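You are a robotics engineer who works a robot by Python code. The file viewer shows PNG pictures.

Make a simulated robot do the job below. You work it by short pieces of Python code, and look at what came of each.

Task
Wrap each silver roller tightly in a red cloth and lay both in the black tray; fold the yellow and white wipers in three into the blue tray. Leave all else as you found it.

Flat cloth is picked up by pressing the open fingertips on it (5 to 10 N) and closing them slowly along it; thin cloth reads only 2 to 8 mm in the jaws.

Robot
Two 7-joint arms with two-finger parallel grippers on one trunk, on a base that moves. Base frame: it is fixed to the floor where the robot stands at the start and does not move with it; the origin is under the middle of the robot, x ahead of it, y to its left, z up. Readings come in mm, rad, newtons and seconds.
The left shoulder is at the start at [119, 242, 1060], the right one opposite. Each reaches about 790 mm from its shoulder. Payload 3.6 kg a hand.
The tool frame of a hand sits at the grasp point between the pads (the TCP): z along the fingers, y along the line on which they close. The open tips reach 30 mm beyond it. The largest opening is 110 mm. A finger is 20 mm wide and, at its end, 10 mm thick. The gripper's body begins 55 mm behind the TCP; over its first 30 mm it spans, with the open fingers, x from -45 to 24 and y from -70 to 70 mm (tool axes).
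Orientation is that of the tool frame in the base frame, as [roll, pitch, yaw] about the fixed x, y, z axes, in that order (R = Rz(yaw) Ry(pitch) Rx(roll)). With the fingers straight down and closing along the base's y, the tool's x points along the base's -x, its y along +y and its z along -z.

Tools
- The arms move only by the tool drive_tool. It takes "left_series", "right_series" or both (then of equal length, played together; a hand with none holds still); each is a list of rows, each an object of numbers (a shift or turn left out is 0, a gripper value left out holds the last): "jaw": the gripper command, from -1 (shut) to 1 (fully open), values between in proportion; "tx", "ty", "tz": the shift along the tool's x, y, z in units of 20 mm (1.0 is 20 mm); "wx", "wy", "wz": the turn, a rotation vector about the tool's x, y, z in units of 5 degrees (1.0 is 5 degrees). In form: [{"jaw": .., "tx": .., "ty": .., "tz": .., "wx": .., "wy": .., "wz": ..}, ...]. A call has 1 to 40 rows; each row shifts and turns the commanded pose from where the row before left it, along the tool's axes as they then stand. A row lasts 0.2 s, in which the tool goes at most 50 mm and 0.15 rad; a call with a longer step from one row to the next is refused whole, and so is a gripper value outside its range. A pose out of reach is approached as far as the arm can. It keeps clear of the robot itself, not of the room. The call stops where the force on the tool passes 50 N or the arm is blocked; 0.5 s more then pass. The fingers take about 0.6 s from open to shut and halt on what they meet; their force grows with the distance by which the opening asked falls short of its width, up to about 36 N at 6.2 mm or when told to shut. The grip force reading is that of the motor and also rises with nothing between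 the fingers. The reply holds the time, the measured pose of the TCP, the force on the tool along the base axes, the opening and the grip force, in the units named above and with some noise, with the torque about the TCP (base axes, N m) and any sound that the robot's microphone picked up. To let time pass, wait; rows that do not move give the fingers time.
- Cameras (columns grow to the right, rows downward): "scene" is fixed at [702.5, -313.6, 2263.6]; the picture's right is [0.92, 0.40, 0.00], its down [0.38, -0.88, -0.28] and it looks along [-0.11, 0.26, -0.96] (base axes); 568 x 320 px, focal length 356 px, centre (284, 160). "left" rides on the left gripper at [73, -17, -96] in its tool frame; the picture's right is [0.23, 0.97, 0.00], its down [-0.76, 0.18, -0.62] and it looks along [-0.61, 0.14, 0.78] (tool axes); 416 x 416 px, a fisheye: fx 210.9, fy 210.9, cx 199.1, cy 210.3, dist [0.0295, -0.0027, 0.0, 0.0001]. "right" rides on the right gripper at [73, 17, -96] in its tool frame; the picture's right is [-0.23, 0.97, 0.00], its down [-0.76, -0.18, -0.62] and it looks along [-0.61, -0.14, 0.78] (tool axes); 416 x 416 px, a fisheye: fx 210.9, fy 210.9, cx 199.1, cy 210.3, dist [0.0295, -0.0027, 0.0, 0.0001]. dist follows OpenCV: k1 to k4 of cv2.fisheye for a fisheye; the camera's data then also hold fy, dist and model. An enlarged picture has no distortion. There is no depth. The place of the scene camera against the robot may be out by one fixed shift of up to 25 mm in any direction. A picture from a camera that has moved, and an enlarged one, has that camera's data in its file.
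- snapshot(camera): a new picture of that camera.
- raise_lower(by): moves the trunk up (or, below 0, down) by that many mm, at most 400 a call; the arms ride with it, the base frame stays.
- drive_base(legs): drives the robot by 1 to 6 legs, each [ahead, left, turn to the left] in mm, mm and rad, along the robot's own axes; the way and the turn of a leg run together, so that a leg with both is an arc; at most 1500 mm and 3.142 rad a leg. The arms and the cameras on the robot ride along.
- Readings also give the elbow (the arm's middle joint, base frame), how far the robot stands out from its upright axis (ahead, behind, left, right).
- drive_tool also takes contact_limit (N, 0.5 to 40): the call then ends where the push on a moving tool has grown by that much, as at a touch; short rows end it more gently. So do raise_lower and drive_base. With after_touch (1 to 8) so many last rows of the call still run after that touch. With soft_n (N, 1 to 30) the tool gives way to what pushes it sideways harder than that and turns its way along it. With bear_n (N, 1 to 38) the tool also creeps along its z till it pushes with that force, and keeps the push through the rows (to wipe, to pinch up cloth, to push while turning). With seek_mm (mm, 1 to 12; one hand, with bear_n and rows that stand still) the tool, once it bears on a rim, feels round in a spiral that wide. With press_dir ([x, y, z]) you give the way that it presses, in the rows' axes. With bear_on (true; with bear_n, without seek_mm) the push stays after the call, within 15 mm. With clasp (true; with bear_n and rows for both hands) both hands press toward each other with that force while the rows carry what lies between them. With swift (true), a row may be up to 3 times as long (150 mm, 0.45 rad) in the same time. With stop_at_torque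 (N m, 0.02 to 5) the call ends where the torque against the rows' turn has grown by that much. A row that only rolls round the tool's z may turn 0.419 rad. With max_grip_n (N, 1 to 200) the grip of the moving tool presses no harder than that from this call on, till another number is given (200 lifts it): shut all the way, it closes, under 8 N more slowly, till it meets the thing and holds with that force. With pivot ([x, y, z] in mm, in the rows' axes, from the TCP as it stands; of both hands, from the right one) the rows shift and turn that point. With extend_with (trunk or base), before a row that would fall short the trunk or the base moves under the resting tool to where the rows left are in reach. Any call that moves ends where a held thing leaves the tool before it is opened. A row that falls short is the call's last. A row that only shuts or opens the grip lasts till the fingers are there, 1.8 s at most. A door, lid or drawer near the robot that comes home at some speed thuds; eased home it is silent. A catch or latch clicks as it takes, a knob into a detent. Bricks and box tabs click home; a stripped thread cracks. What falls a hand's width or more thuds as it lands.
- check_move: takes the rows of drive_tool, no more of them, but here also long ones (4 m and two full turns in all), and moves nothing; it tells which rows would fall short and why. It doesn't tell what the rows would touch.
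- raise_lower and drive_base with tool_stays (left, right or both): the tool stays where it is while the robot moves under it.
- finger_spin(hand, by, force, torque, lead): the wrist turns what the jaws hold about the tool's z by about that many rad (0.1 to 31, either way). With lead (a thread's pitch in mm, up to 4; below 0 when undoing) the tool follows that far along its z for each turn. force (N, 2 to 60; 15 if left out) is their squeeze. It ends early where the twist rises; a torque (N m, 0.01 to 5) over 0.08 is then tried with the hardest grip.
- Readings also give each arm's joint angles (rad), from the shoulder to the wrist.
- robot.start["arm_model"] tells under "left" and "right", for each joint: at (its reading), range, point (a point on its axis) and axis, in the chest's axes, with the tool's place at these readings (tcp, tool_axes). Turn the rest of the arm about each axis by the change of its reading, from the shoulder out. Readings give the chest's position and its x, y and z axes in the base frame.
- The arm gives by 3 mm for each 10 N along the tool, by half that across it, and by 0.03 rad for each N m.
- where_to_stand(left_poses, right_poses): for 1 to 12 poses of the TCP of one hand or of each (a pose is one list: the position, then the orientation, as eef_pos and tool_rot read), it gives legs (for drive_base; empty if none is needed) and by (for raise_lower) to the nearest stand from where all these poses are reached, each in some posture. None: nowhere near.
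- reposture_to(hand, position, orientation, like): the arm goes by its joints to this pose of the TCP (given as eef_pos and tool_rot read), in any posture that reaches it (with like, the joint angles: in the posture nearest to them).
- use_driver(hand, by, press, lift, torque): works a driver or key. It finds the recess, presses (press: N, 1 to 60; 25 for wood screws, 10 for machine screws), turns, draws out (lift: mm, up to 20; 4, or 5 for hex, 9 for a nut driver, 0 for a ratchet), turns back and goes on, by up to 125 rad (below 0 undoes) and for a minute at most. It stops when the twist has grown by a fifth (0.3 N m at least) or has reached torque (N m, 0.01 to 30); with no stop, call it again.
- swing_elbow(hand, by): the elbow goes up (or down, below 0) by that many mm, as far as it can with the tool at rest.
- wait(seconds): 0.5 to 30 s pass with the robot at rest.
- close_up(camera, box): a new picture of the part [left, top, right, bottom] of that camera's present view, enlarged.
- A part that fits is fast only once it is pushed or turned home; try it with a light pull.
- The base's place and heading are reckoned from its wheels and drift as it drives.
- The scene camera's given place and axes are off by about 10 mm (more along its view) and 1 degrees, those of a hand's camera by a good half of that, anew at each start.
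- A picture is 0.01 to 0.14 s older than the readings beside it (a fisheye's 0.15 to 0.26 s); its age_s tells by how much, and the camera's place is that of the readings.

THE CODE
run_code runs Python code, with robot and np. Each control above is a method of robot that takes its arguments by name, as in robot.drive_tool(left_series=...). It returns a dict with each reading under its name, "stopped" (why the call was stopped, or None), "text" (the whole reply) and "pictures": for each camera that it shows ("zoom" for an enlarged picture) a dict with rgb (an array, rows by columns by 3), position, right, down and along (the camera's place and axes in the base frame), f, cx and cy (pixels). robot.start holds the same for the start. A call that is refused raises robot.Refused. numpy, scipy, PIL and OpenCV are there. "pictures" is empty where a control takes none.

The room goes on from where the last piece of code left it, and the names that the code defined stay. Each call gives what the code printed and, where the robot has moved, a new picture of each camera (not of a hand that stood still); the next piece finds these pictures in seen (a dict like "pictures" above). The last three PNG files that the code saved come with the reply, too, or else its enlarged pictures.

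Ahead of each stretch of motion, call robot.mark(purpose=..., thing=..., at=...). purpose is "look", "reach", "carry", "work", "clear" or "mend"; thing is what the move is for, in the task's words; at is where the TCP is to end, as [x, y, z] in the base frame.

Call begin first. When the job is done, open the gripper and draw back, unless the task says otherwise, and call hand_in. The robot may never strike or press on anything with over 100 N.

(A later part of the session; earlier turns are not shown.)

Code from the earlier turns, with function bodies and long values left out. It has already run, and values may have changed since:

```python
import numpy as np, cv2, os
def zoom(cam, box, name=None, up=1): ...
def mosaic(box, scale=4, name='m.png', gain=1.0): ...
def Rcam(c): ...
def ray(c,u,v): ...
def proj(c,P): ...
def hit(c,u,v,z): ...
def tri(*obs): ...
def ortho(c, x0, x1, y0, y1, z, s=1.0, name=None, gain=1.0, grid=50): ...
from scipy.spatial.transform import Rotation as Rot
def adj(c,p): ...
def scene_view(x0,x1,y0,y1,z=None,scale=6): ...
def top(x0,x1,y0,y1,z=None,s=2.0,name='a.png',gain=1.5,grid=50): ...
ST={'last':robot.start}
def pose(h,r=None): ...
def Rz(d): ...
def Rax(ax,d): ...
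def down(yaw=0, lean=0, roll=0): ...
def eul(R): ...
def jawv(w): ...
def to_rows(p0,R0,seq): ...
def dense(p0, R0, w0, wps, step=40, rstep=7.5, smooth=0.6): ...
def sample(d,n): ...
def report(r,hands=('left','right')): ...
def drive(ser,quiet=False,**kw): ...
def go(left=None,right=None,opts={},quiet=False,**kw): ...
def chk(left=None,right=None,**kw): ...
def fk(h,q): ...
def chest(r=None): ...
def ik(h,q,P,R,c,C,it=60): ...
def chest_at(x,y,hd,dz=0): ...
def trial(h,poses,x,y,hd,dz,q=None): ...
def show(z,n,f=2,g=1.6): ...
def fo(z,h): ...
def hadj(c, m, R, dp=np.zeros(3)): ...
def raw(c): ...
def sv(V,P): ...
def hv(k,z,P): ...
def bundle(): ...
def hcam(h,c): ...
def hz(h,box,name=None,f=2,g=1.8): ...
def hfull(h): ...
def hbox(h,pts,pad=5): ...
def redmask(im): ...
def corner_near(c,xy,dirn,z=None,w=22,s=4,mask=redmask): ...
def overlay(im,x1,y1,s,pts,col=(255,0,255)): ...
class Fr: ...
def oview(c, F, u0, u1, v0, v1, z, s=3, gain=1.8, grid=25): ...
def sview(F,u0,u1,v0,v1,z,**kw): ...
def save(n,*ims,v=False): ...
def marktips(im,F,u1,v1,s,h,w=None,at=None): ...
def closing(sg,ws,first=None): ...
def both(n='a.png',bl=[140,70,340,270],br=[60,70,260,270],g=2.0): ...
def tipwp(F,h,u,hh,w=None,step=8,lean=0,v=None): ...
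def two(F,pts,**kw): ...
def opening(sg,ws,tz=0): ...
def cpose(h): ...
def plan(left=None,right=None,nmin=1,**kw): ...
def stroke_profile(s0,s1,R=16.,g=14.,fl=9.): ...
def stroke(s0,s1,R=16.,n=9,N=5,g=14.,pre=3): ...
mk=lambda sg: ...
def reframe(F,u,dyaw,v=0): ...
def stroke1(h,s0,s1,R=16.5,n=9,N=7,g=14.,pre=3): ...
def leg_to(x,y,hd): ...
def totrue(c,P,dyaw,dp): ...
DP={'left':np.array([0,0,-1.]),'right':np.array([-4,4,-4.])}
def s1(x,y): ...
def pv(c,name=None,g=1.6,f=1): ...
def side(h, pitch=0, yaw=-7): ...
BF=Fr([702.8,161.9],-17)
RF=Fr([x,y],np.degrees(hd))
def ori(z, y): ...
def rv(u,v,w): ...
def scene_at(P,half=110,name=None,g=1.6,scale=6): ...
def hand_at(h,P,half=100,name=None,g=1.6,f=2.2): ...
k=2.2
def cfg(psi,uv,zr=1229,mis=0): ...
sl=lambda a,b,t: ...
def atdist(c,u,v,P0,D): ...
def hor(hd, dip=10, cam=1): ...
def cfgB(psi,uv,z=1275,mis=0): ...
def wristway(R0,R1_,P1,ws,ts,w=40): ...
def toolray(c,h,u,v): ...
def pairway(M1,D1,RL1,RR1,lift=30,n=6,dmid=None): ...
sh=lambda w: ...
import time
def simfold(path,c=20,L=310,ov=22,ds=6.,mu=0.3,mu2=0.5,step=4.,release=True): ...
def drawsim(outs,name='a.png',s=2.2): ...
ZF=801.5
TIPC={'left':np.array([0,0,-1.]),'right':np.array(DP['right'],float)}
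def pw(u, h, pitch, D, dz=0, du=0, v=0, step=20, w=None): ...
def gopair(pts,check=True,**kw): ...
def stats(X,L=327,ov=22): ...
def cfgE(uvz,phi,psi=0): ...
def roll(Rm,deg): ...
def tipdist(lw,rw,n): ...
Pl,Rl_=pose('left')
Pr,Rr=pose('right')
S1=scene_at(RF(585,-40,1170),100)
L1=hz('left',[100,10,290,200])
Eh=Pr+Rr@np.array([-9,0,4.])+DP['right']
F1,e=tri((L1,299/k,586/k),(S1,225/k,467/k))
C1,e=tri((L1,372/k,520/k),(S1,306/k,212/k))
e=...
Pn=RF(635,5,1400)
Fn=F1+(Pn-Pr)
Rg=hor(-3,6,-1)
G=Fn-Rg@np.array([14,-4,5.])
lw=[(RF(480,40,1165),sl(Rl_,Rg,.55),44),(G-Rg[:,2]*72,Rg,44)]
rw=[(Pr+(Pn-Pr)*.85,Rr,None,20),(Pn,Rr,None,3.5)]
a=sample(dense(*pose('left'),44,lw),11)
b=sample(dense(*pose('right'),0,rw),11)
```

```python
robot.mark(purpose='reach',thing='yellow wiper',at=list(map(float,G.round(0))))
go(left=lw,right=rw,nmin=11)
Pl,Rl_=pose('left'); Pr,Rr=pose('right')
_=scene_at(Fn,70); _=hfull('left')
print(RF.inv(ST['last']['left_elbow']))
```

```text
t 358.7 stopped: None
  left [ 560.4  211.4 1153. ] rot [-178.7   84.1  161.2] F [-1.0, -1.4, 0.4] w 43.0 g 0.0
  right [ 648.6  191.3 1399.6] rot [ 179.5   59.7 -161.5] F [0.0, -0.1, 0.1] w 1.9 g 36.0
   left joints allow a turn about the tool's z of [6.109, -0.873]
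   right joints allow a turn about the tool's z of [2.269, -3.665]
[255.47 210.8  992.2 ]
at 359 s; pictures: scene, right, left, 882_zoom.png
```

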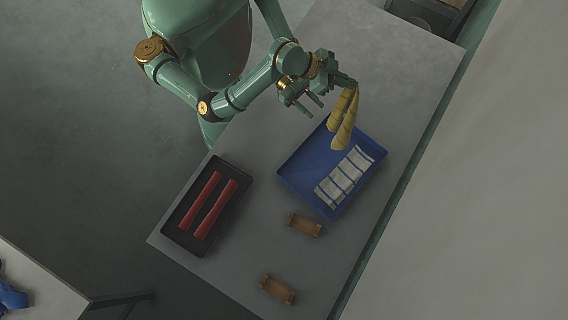

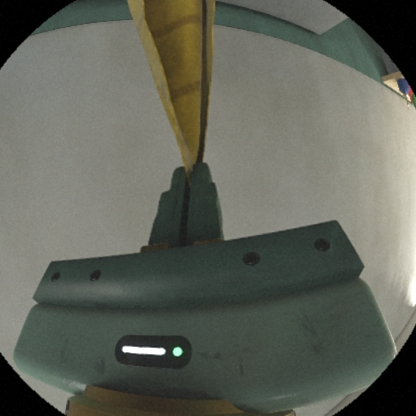

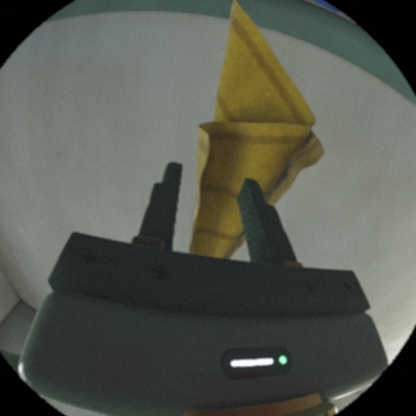

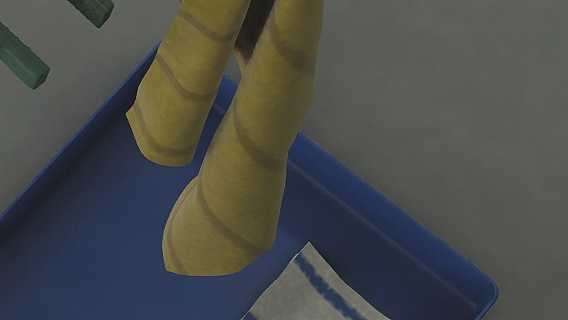

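```python
time.sleep(2)
S2=scene_at(Fn-Rl_[:,2]*15,70); L2=hand_at('left',Fn,70)
im=show(S2,None,3,1.7).copy(); w=ST['last']['left_gripper_width']
for sg in(-1,1):
    q=[proj(S2,Pl+Rl_@np.array([x,sg*y,30.]))*3 for x,y in ((-10,w/2),(10,w/2),(10,w/2+10),(-10,w/2+10))]
    cv2.polylines(im,[np.round(q).astype(np.int32)],True,(255,0,0),1); print(np.round(q).tolist())
save('b.png',im); show(L2,'a.png',2.2,1.8); print(proj(L2,Fn)*k,proj(S2,Fn)*3)
```

```text
[[207.0, 277.0], [190.0, 314.0], [154.0, 349.0], [171.0, 313.0]]
[[363.0, 126.0], [344.0, 166.0], [379.0, 131.0], [399.0, 92.0]]
[437.09 544.75] [433.79 428.19]
at 362 s; pictures: b.png, a.png
```

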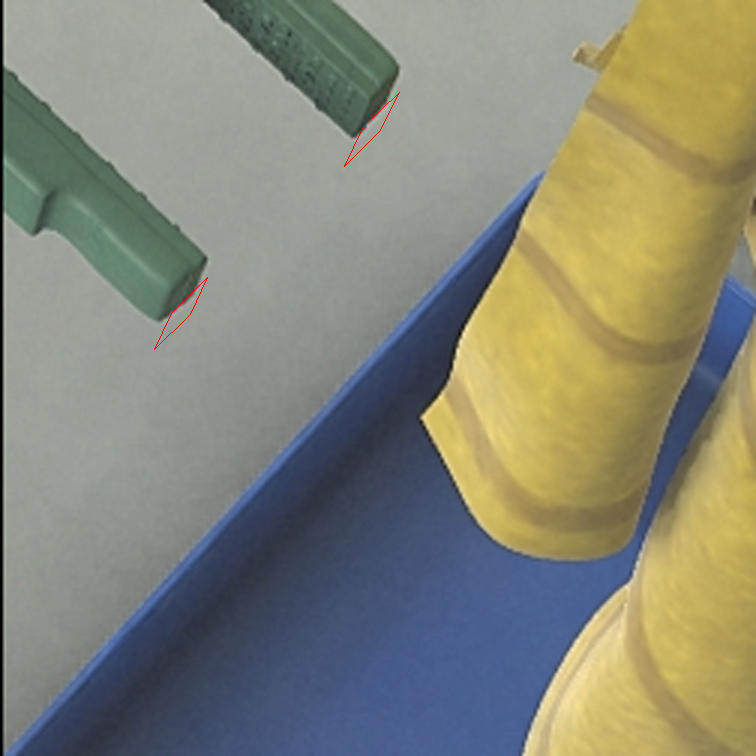

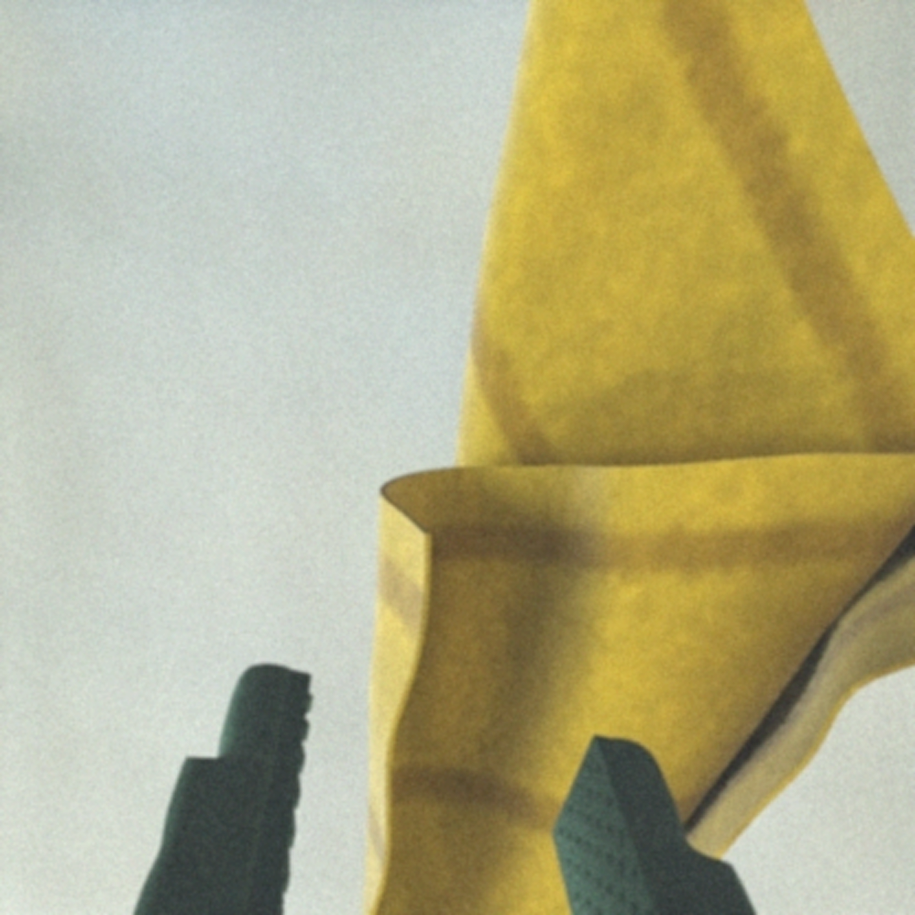

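```python
for nm,a,b in [('F',(430,533),(420,417)),('fold',(381,490),(505,545)),('back',(520,466),(620,553)),('s5',(424,630),(452,385))]:
    P,e=tri((L2,a[0]/k,a[1]/k),(S2,(b[0]-3)/3,(b[1]+24)/3)); print(nm,(Rl_.T@(P-Pl)).round(1),e)
o,d=toolray(L2,'left',430/k,533/k)
for z in (65,70,75,80): print((o+d*(z-o[2])/d[2]).round(1))
```

```text
F [16.7 -5.5 76.4] [0.6, 0.6]
fold [ 13.8 -14.  105.3] [0.3, 0.3]
back [ 23.9  10.2 119.6] [5.7, 5.7]
s5 [-1.7 -2.6 77.8] [1.7, 1.7]
[19.9 -6.3 65. ]
[18.4 -5.7 70. ]
[16.8 -5.1 75. ]
[15.3 -4.5 80. ]
at 362 s; pictures: none, as the robot has not moved
```

```python
dlt=np.array([3,-7.5,69]); Gp=Pl+Rl_@dlt
robot.mark(purpose='reach',thing='yellow wiper',at=list(map(float,Gp.round(0))))
go(left=[(Pl+Rl_@(dlt*[1,1,.45]),Rl_,28,16),(Gp,Rl_,28,14)],quiet=True)
r=drive({'left_series':[dict(jaw=-1),dict()]})
L4=hz('left',[130,90,290,250],'a.png',2.2,1.8); S4=scene_at(Gp,70,'b.png')
```

```text
t 363.8 stopped: None
  left [ 623.6  181.9 1142.6] rot [-178.6   84.   161.1] F [-1.1, -1.7, 0.5] w 1.9 g 35.6
   left_mean force [-1.02, -1.62, 0.44]
   right_mean force [-0.11, 0.15, -0.03]
   left joints allow a turn about the tool's z of [5.934, -1.047]
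at 364 s; pictures: scene, left, a.png, b.png
```

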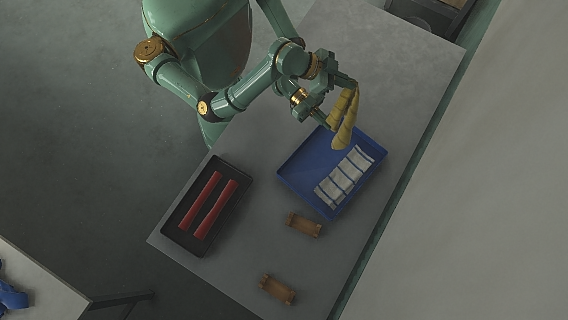

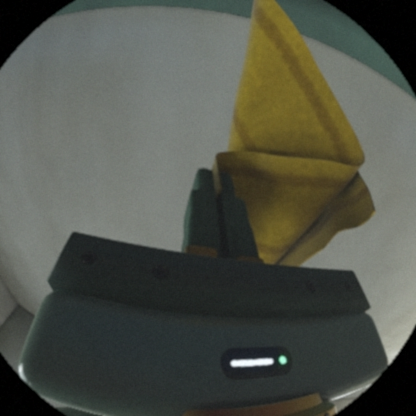

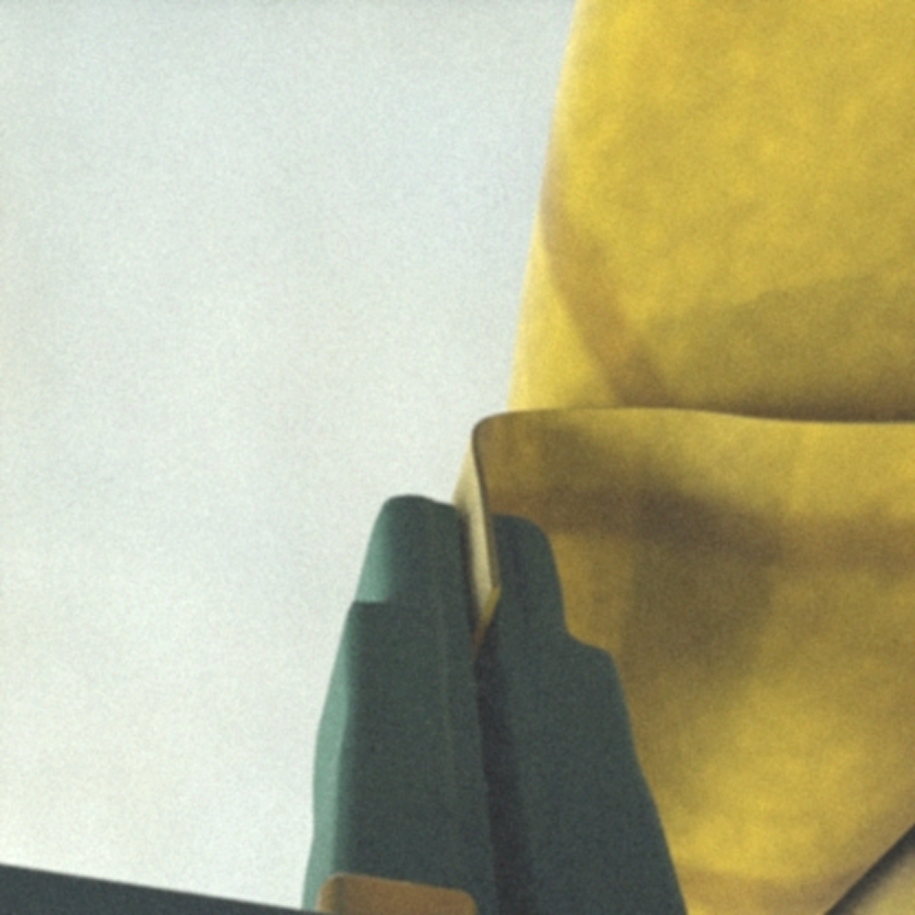

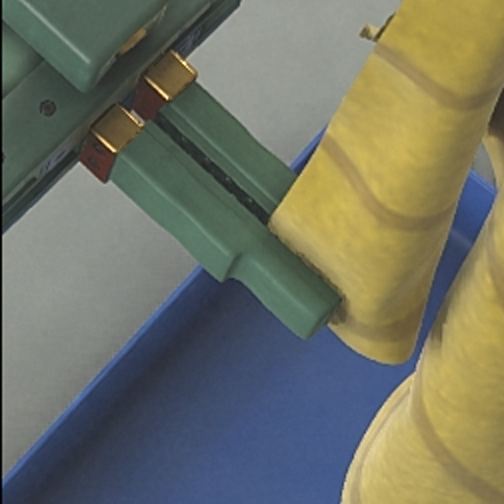

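```python
Pl,Rl_=pose('left'); Pr,Rr=pose('right')
def RY(hd,pitch,rho=26):
    Rm=side(hd,pitch,BF.yaw)
    if hd=='left': return Rm
    Rm=roll(Rm,180)            # camera on the inner side
    return Rm@Rot.from_euler('y',rho,degrees=True).as_matrix()
print((Rz(-BF.yaw)@RY('right',45)).round(2))
gl=np.array([0,0,28.]); gr=np.array([0,0,28.])
print(np.linalg.norm(Pl+Rl_@gl-Pr-Rr@gr))
lw,rw=pairway(BF(-8,0,ZF+352),235,RY('left',45),RY('right',45),45,6,8)
r=chk(left=lw,right=rw,nmin=18)
def pw(u,h,pitch,D,dz=0,du=0,v=0,step=20,w=None,rho=26):
    out=[]
    for hd,sg in (('left',1),('right',-1)):
        Rm=RY(hd,pitch,rho); T=BF(u+sg*du/2,v+sg*D/2,ZF+h+sg*dz/2)-TIPC[hd]
        out.append((T-30*Rm[:,2],Rm,w,step))
    return out
pts=[pw(-4,300,45,240,step=40),pw(-95,190,42,240,step=40),pw(-5,100,42,240,step=40),pw(-88,22,36,240,step=40)]
r=chk(left=lw+[p[0] for p in pts],right=rw+[p[1] for p in pts])
```

```text
[[-0.29  0.71  0.65]
 [ 0.9  -0.03  0.44]
 [ 0.33  0.71 -0.62]]
248.38326968672934
18 rows: every row is in reach
27 rows: every row is in reach
at 364 s; pictures: scene
```

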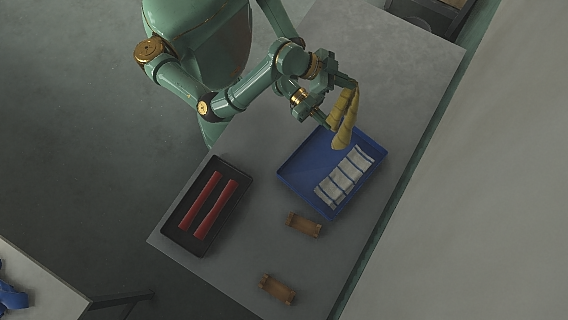

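```python
lw,rw=pairway(BF(-12,0,ZF+356),241,RY('left',45),RY('right',45),45,6,10)
robot.mark(purpose='carry',thing='yellow wiper',at=list(map(float,lw[-1][0].round(0))))
go(left=lw,right=rw,nmin=20)
time.sleep(2)
Lf=hfull('left'); Rf=hfull('right')
save('a.png',show(Lf,None,2.2,1.6),show(Rf,None,2.2,1.6))
S=scene_at(BF(-10,0,1020),240,'b.png'); print(RF.inv(ST['last']['left_elbow']),RF.inv(ST['last']['right_elbow']))
```

```text
t 368.7 stopped: None
  left [ 707.   286.  1177.8] rot [135.1  -0.2  73. ] F [-0.5, -0.9, 0.2] w 1.9 g 36.0
  right [ 635.1   44.3 1174.4] rot [131.5 -19.7  90.5] F [0.0, 0.1, 0.3] w 1.9 g 35.8
   left joints allow a turn about the tool's z of [2.967, -3.84]
   right joints allow a turn about the tool's z of [0.524, -5.585]
[ 361.35  302.01 1173.  ] [ 335.19 -369.26 1154.  ]
at 370 s; pictures: scene, right, left, a.png, b.png
```

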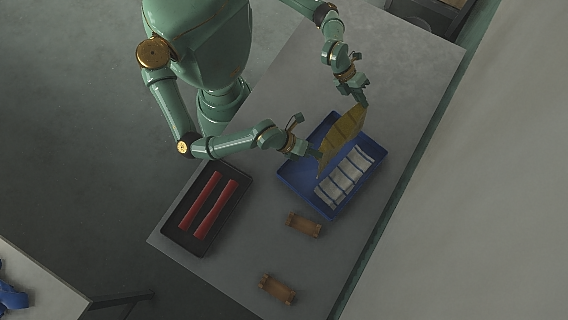

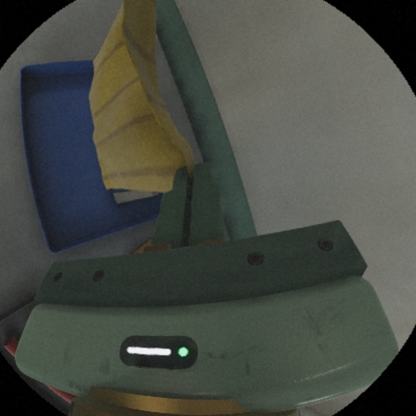

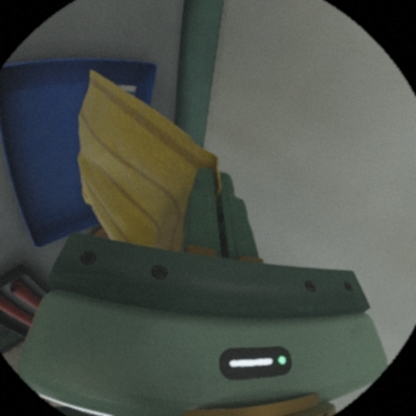

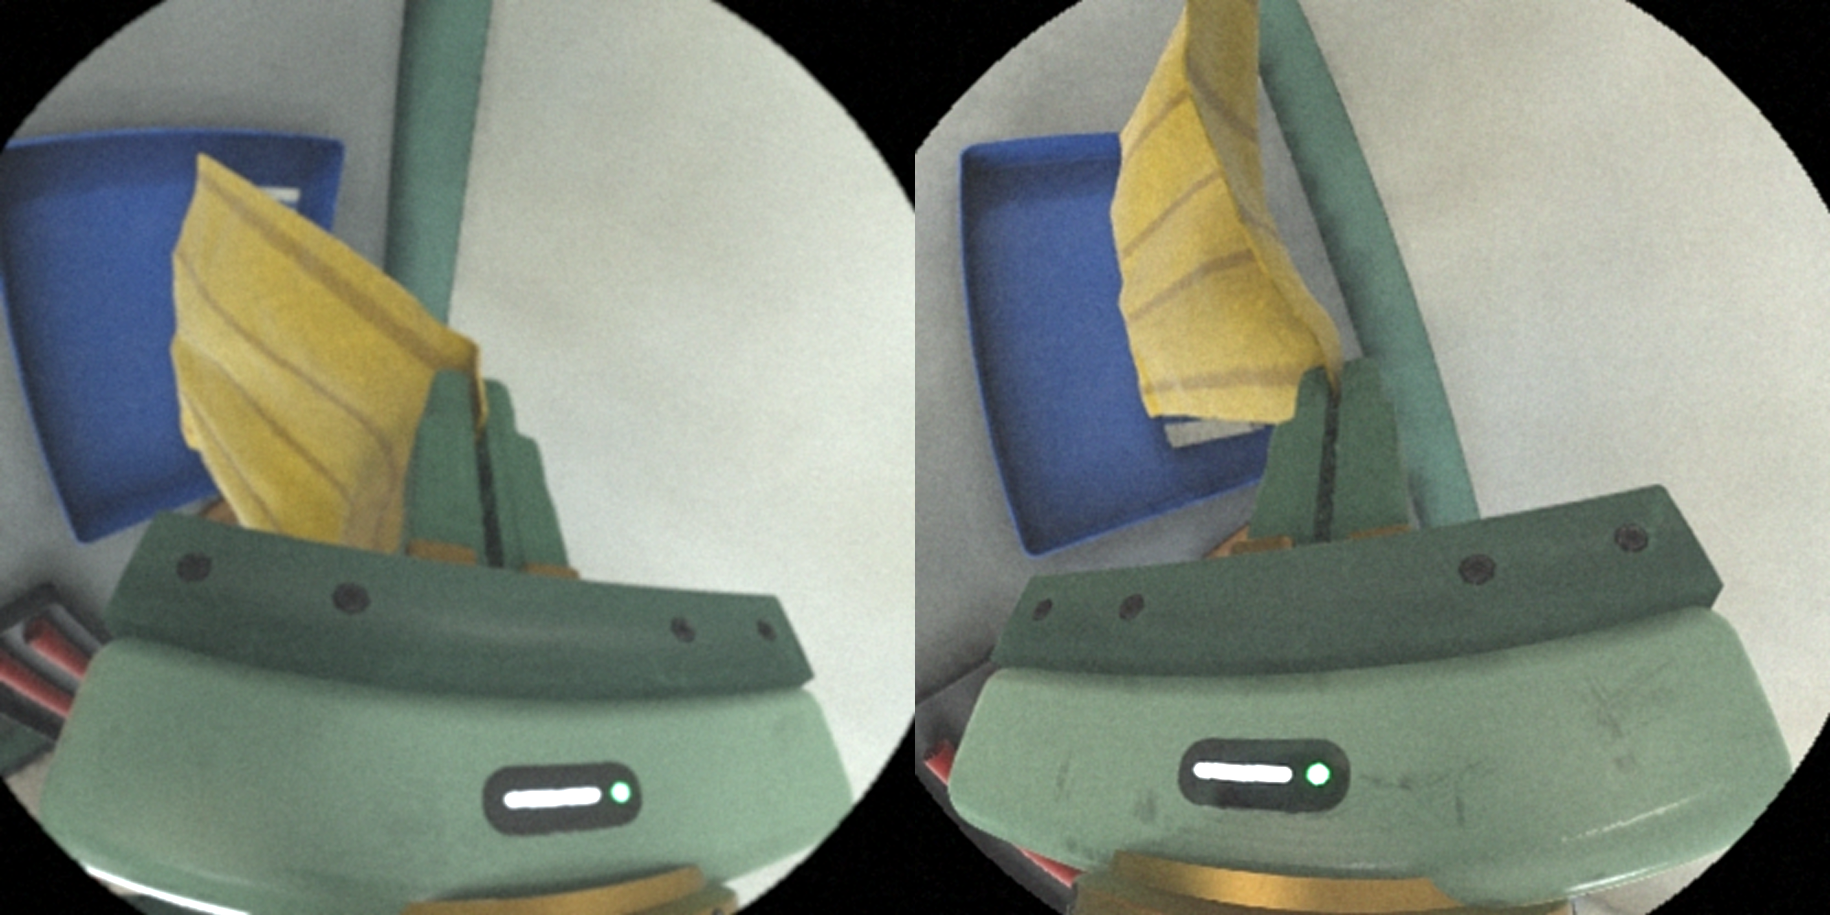

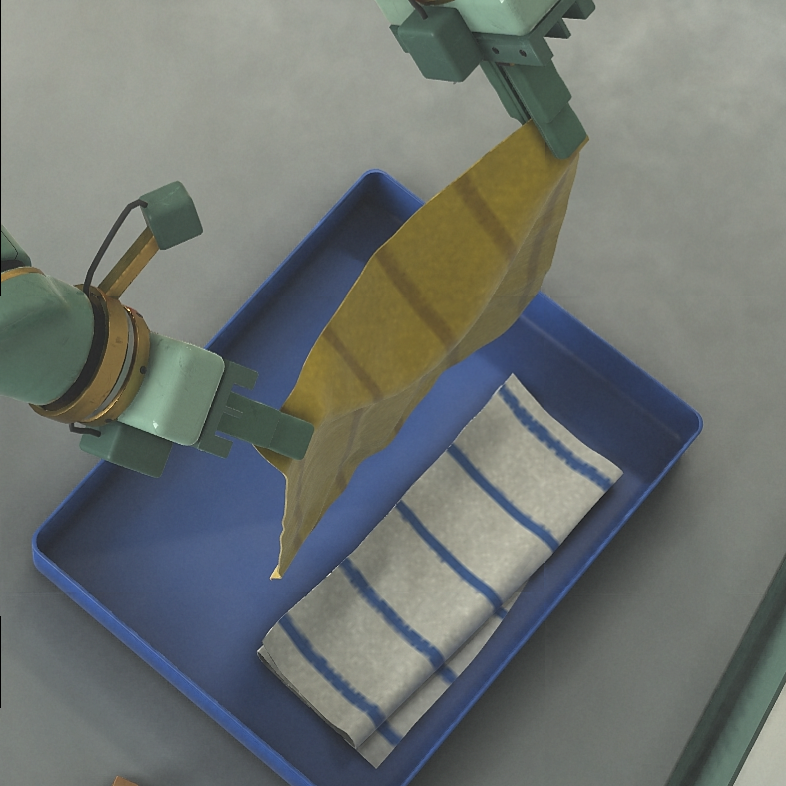

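```python
Pl,Rl_=pose('left'); Pr,Rr=pose('right')
L5=hz('left',[20,55,190,225]); R5=hz('right',[20,35,190,205]); R5t=totrue(R5,Pr,2,DP['right'])
save('a.png',show(L5,None,2.2,1.8),show(R5,None,2.2,1.8))
print(BF.inv(Pl+30*Rl_[:,2]+TIPC['left']).round(0),BF.inv(Pr+30*Rr[:,2]+TIPC['right']).round(0))
for nm,T in (('L',Pl+30*Rl_[:,2]),('R',Pr+30*Rr[:,2]+DP['right'])): print(nm,proj(S,T).round(0))
```

```text
[ -11.  120. 1156.] [ -16. -116. 1152.]
L [561. 158.]
R [286. 457.]
at 370 s; pictures: a.png
```

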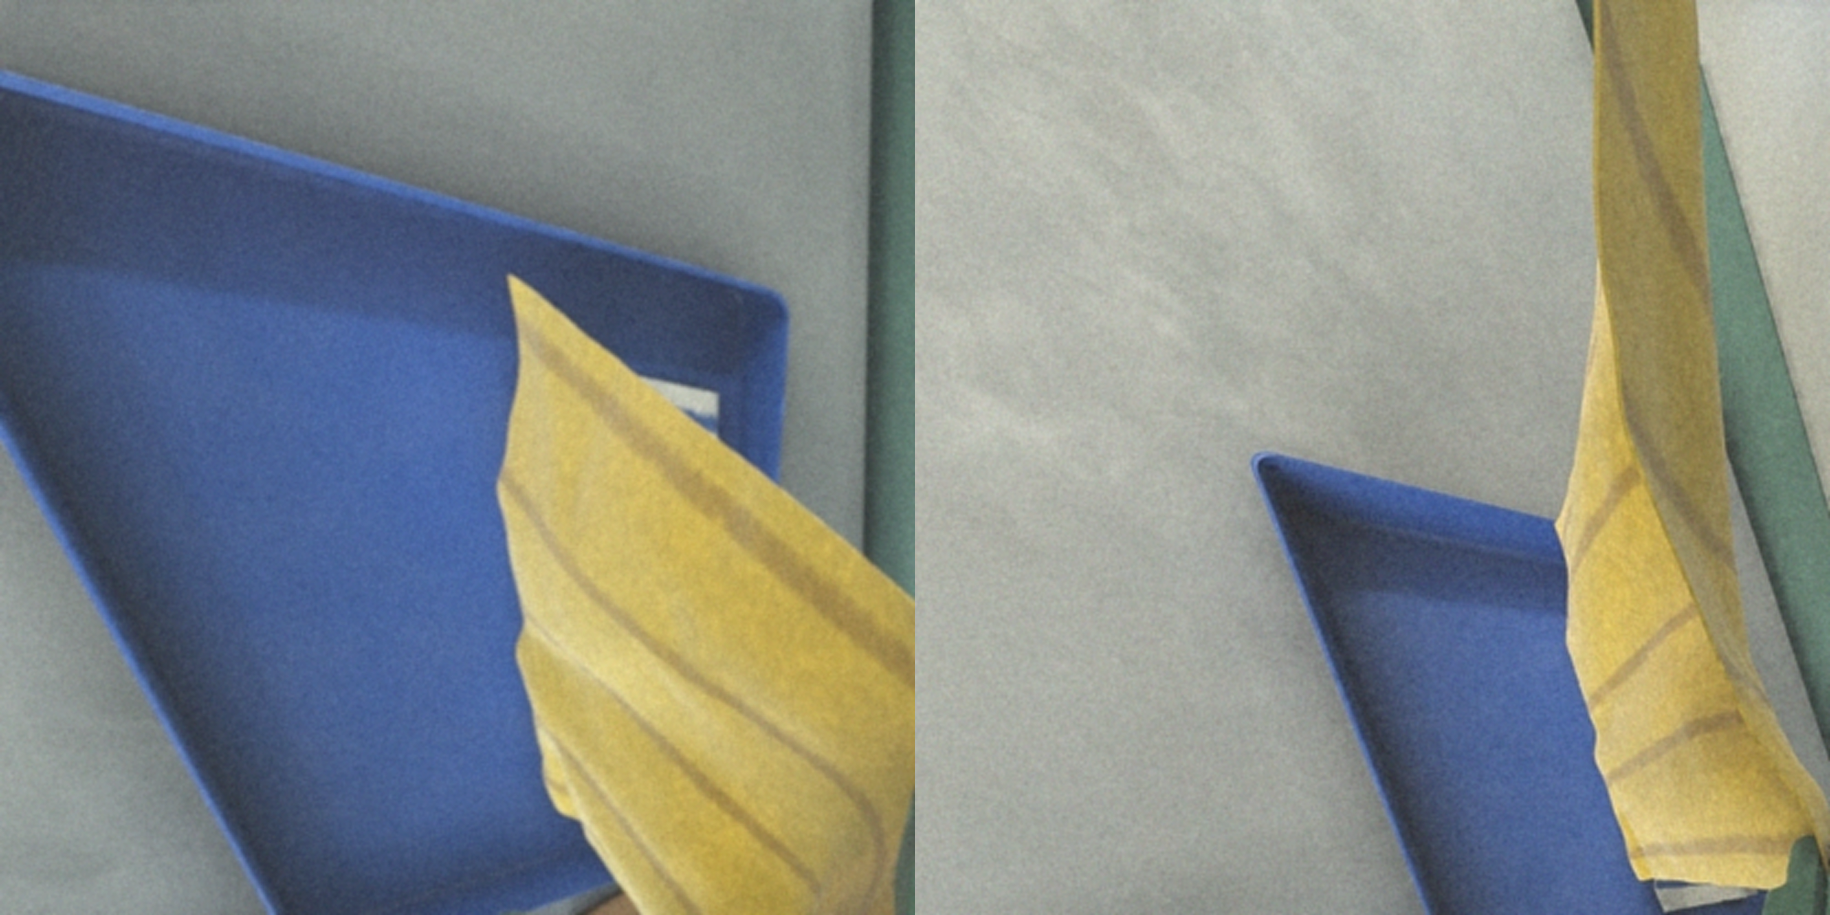

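```python
for nm,a,b in [('D',(509,274),(1556,523)),('s2',(499,478),(1567,640)),('s3',(523,628),(1592,700)),('s4',(540,722),(1608,780)),('C',(555,808),(1636,878))]:
    P,e=tri((L5,a[0]/k,a[1]/k),(R5t,(b[0]-915)/k,b[1]/k)); print(nm,BF.inv(P).round(0),e)
P,e=tri((L5,555/k,808/k),(S,277,577)); print('C L/S',BF.inv(P).round(0),e)
P,e=tri((R5t,(1636-915)/k,878/k),(S,277,577)); print('C R/S',BF.inv(P).round(0),e)
# check of the two hand cameras on the tray's rim corners
for nm,c_,uv in [('L far-left',L5,(785,298)),('R near-left',R5t,(1255-915,458))]:
    print(nm,BF.inv(hit(c_,uv[0]/k,uv[1]/k,846)).round(0))
for z in (850,865,880): print(z,'D',BF.inv(hit(L5,509/k,274/k,z)).round(0),'C',BF.inv(hit(S,277,577,z)).round(0))
```

```text
D [ -3. 165. 880.] [1.0, 1.0]
s2 [-15.  90. 866.] [0.2, 0.2]
s3 [-20.  33. 895.] [4.0, 4.0]
s4 [-21. -24. 887.] [1.1, 1.1]
C [ -15. -101.  863.] [0.1, 0.1]
C L/S [-10. -98. 864.] [5.7, 5.7]
C R/S [ -9. -97. 849.] [5.1, 5.1]
L far-left [142. 178. 846.]
R near-left [-152.  187.  846.]
850 D [  6. 163. 850.] C [ -6. -93. 850.]
865 D [  1. 164. 865.] C [ -4. -97. 865.]
880 D [ -4. 165. 880.] C [  -3. -101.  880.]
at 370 s; pictures: none, as the robot has not moved
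```

```python
robot.mark(purpose='carry',thing='yellow wiper',at=list(map(float,pw(-3,305,45,245)[0][0].round(0))))
r=gopair([pw(-3,306,45,245,dz=-14,v=-3,step=10)])
time.sleep(2)
Pl,Rl_=pose('left'); Pr,Rr=pose('right')
L5=hz('left',[20,55,190,225]); R5=hz('right',[20,35,190,205]); R5t=totrue(R5,Pr,2,DP['right'])
save('a.png',show(L5,None,2.2,1.8),show(R5,None,2.2,1.8))
S=scene_at(BF(-10,0,980),240,'b.png')
```

```text
t 372.9 stopped: None
  left [ 714.4  283.4 1123.1] rot [135.   -0.1  73.1] F [-0.5, -1.1, 0.3] w 1.9 g 36.6
  right [ 644.4   30.6 1138.2] rot [131.4 -19.1  90.7] F [0.0, 0.2, 0.0] w 1.9 g 35.7
   left joints allow a turn about the tool's z of [2.967, -4.014]
   right joints allow a turn about the tool's z of [0.524, -5.411]
at 374 s; pictures: scene, right, left, a.png, b.png
```

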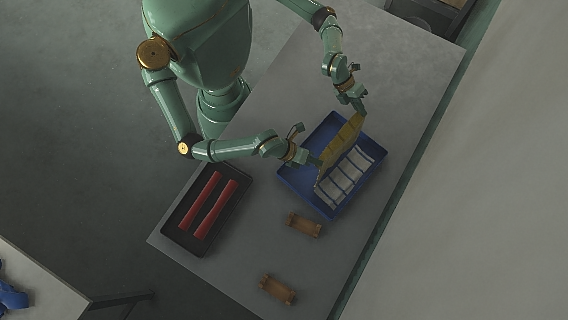

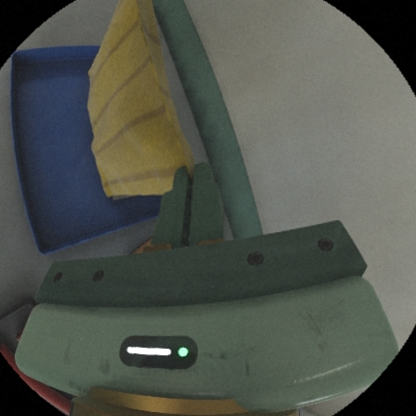

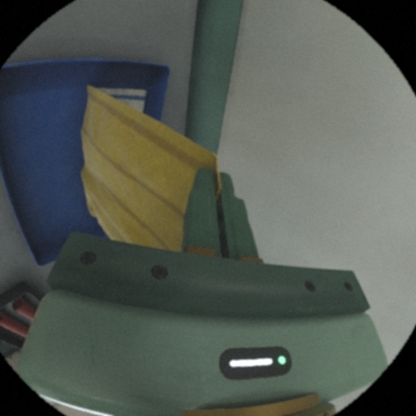

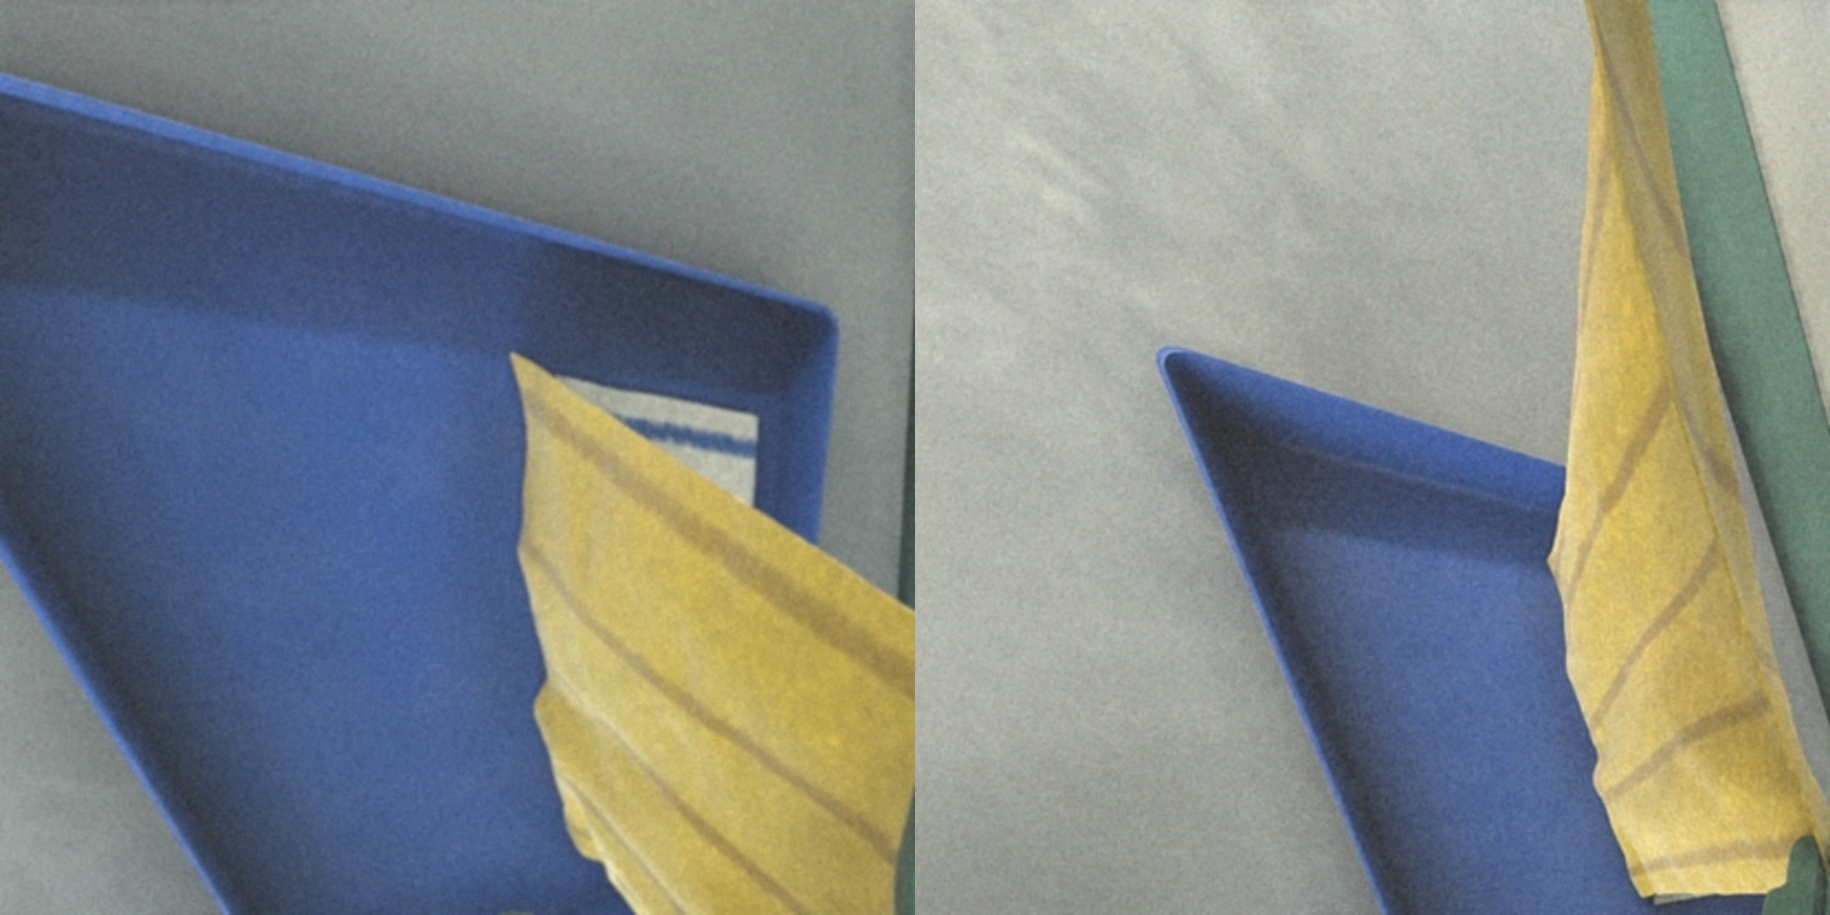

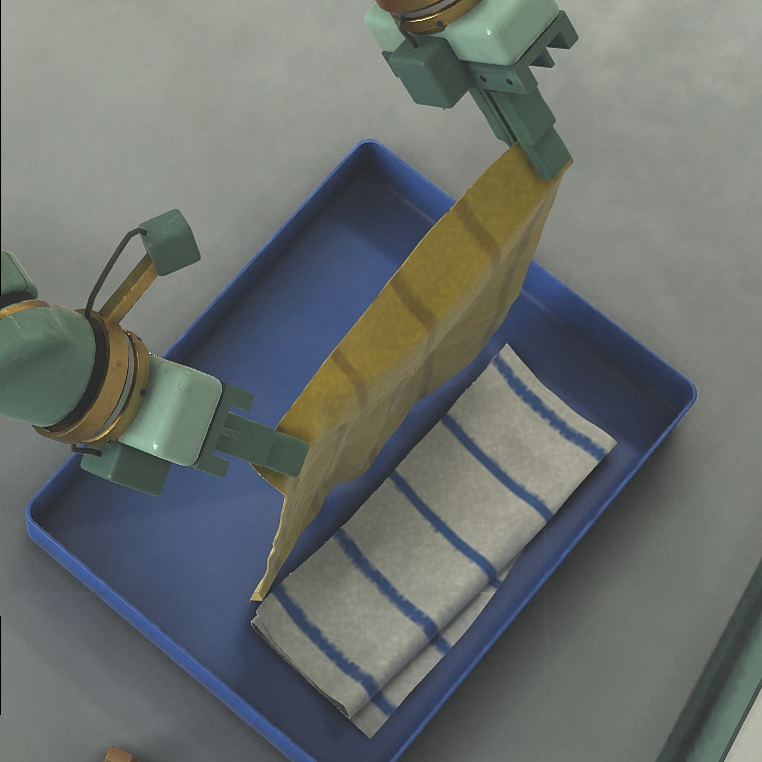

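```python
for nm,a,b in [('D',(511,352),(1548,556)),('s2',(519,545),(1566,620)),('s3',(546,680),(1590,730)),('s4',(557,775),(1603,797)),('C',(582,853),(1641,896))]:
    P,e=tri((L5,a[0]/k,a[1]/k),(R5t,(b[0]-915)/k,b[1]/k)); print(nm,BF.inv(P).round(0),e)
print('C S',[BF.inv(hit(S,256,600,z)).round(0) for z in (805,815,825)],'D L',[BF.inv(hit(L5,511/k,352/k,z)).round(0) for z in (805,815,825)])
Rc=hz('right',[80,160,140,220]); Sc=scene_at(BF(0,-115,815),45)
show(Rc,'a.png',2,2.0); show(Sc,'b.png',4,1.8)
```

```text
D [  3. 139. 822.] [1.4, 1.4]
s2 [-10.  76. 855.] [6.3, 6.3]
s3 [ -8.   4. 840.] [2.1, 2.1]
s4 [-13. -48. 848.] [1.1, 1.1]
C [  -0. -130.  824.] [0.1, 0.1]
C S [array([   6., -117.,  805.]), array([   7., -120.,  815.]), array([   8., -122.,  825.])] D L [array([  7., 137., 805.]), array([  4., 138., 815.]), array([  1., 140., 825.])]
at 374 s; pictures: a.png, b.png
```

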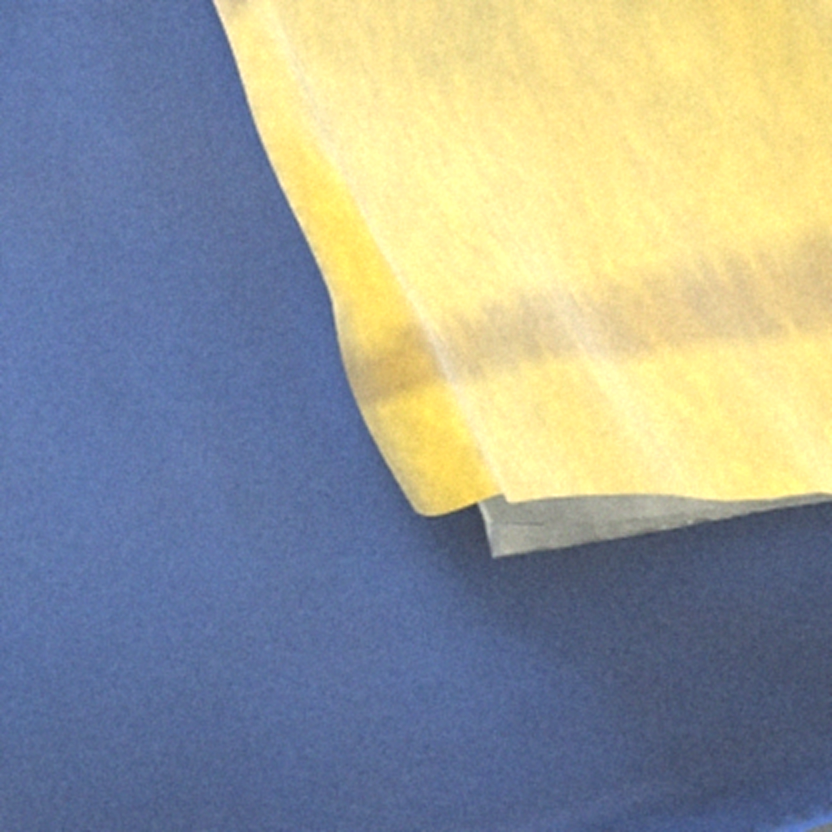

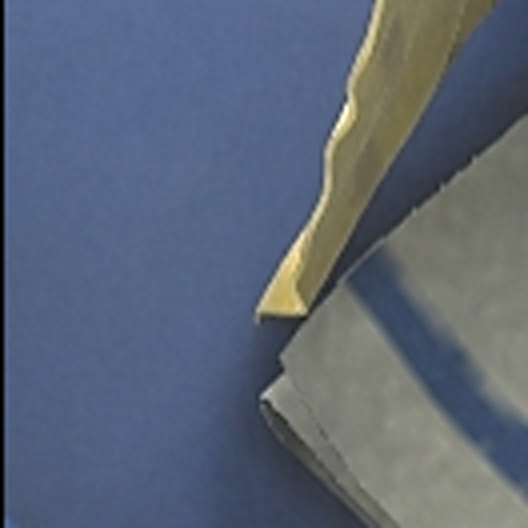

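```python
robot.mark(purpose='work',thing='yellow wiper',at=list(map(float,pw(-100,204,43,246)[0][0].round(0))))
r=gopair([pw(-5,292,45,246,dz=-14,v=-3,step=9),pw(-38,272,45,246,dz=-14,v=-3,step=13),pw(-100,204,43,246,dz=-14,v=-3,step=14)])
Pl,Rl_=pose('left'); Pr,Rr=pose('right')
im=sview(BF,-170,40,-210,210,ZF+2,s=3,gain=1.6)
Lz=hz('left',[40,40,220,220]); Rz_=totrue(hz('right',[40,80,220,260]),Pr,2,DP['right'])
save('a.png',im,np.hstack([oview(Lz,BF,-170,40,0,210,ZF+2,3,1.6),oview(Rz_,BF,-170,40,-210,0,ZF+2,3,1.6)]),v=True)
```

```text
t 376.5 stopped: None
  left [ 622.5  311.5 1020.6] rot [136.6   0.3  72.8] F [-0.3, -0.9, 0.4] w 1.9 g 36.3
  right [ 553.1   59.6 1035.5] rot [133.6 -20.   90.3] F [0.0, 0.3, 0.3] w 1.9 g 36.5
   left joints allow a turn about the tool's z of [3.665, -3.142]
   right joints allow a turn about the tool's z of [0.873, -6.283]
at 378 s; pictures: scene, right, left, a.png
```

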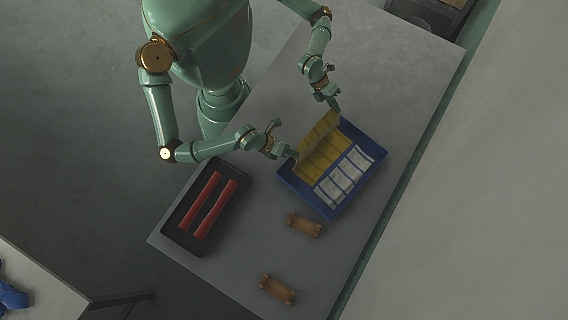

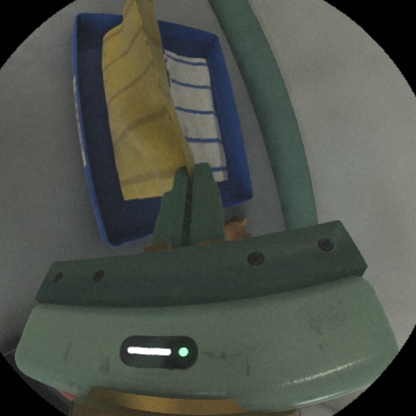

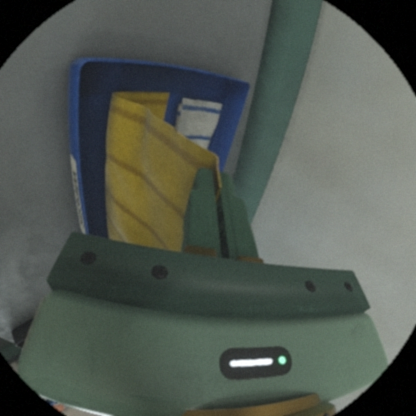

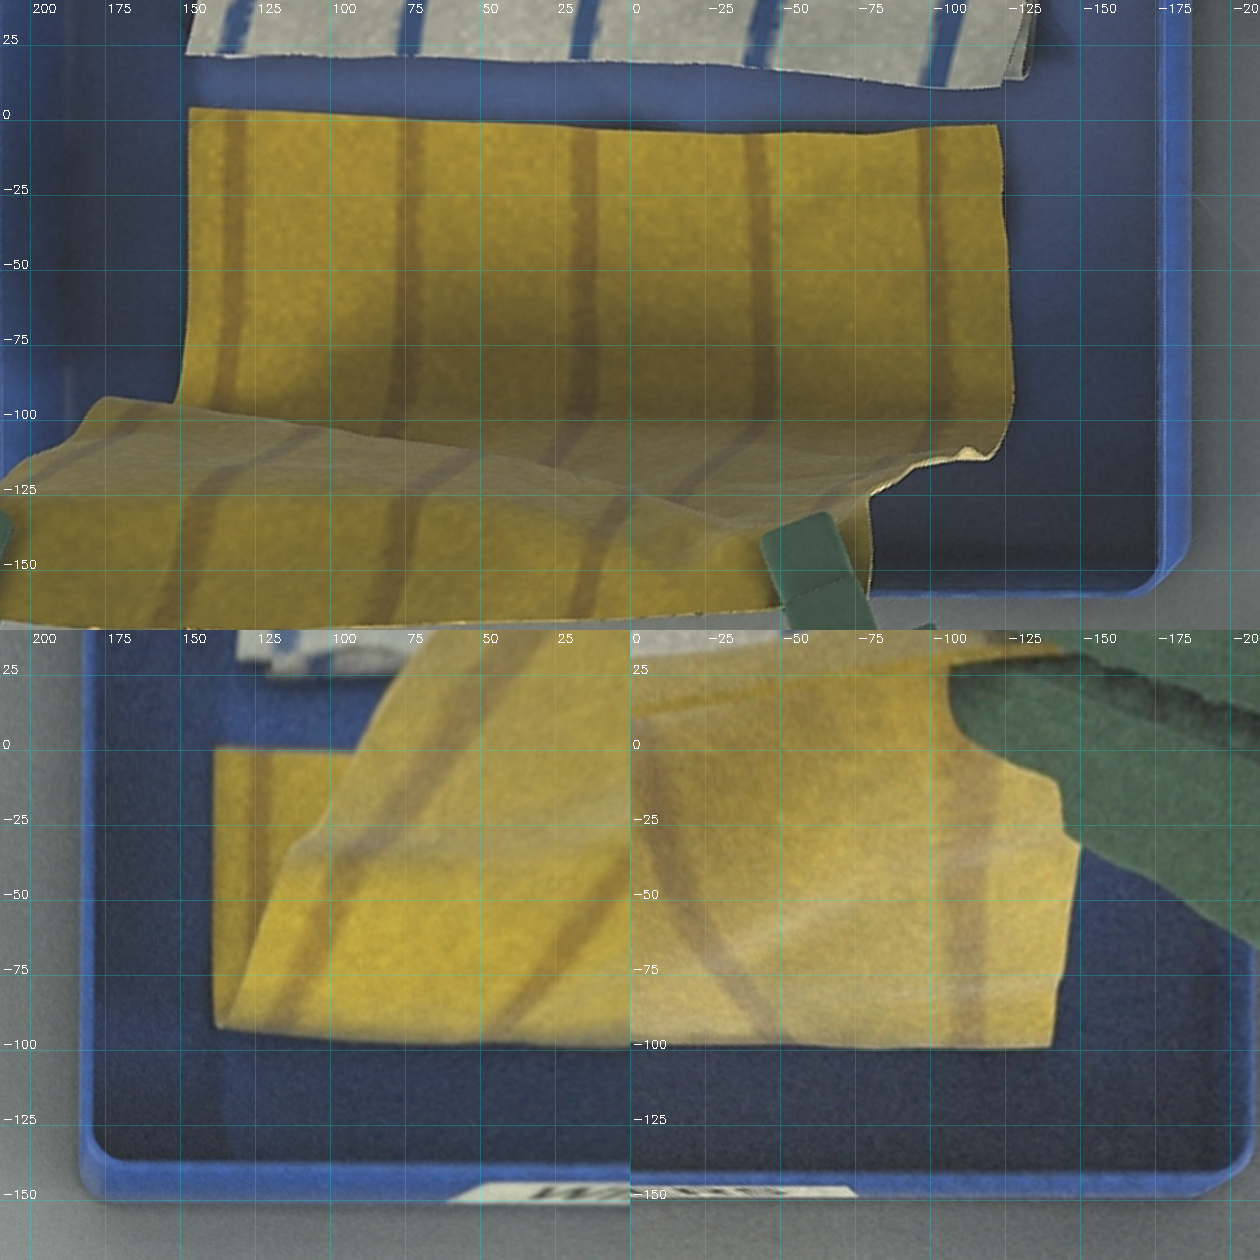

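```python
robot.mark(purpose='work',thing='yellow wiper',at=list(map(float,pw(0,115,42,246)[0][0].round(0))))
r=gopair([pw(-70,186,43,246,dz=-15,v=-1,step=10),pw(-48,171,43,246,dz=-15,v=0,step=12),pw(-1,116,42,246,dz=-15,v=1,step=13)])
Pl,Rl_=pose('left'); Pr,Rr=pose('right')
im=sview(BF,-170,40,-210,210,ZF+4,s=3,gain=1.6)
Lz=hz('left',[10,40,230,260]); Rz_=totrue(hz('right',[10,60,230,280]),Pr,2,DP['right'])
save('a.png',im,np.hstack([oview(Lz,BF,-170,40,0,210,ZF+4,3,1.6),oview(Rz_,BF,-170,40,-210,0,ZF+4,3,1.6)]),v=True)
```

```text
t 380.9 stopped: None
  left [719.2 287.3 933.4] rot [137.9  -0.1  73.1] F [-0.6, -0.9, 0.4] w 1.9 g 36.2
  right [648.2  35.3 948.5] rot [134.7 -20.4  89.8] F [0.4, 0.3, 0.2] w 1.9 g 36.0
   left joints allow a turn about the tool's z of [3.142, -4.014]
   right joints allow a turn about the tool's z of [1.571, -5.236]
at 381 s; pictures: scene, right, left, a.png
```

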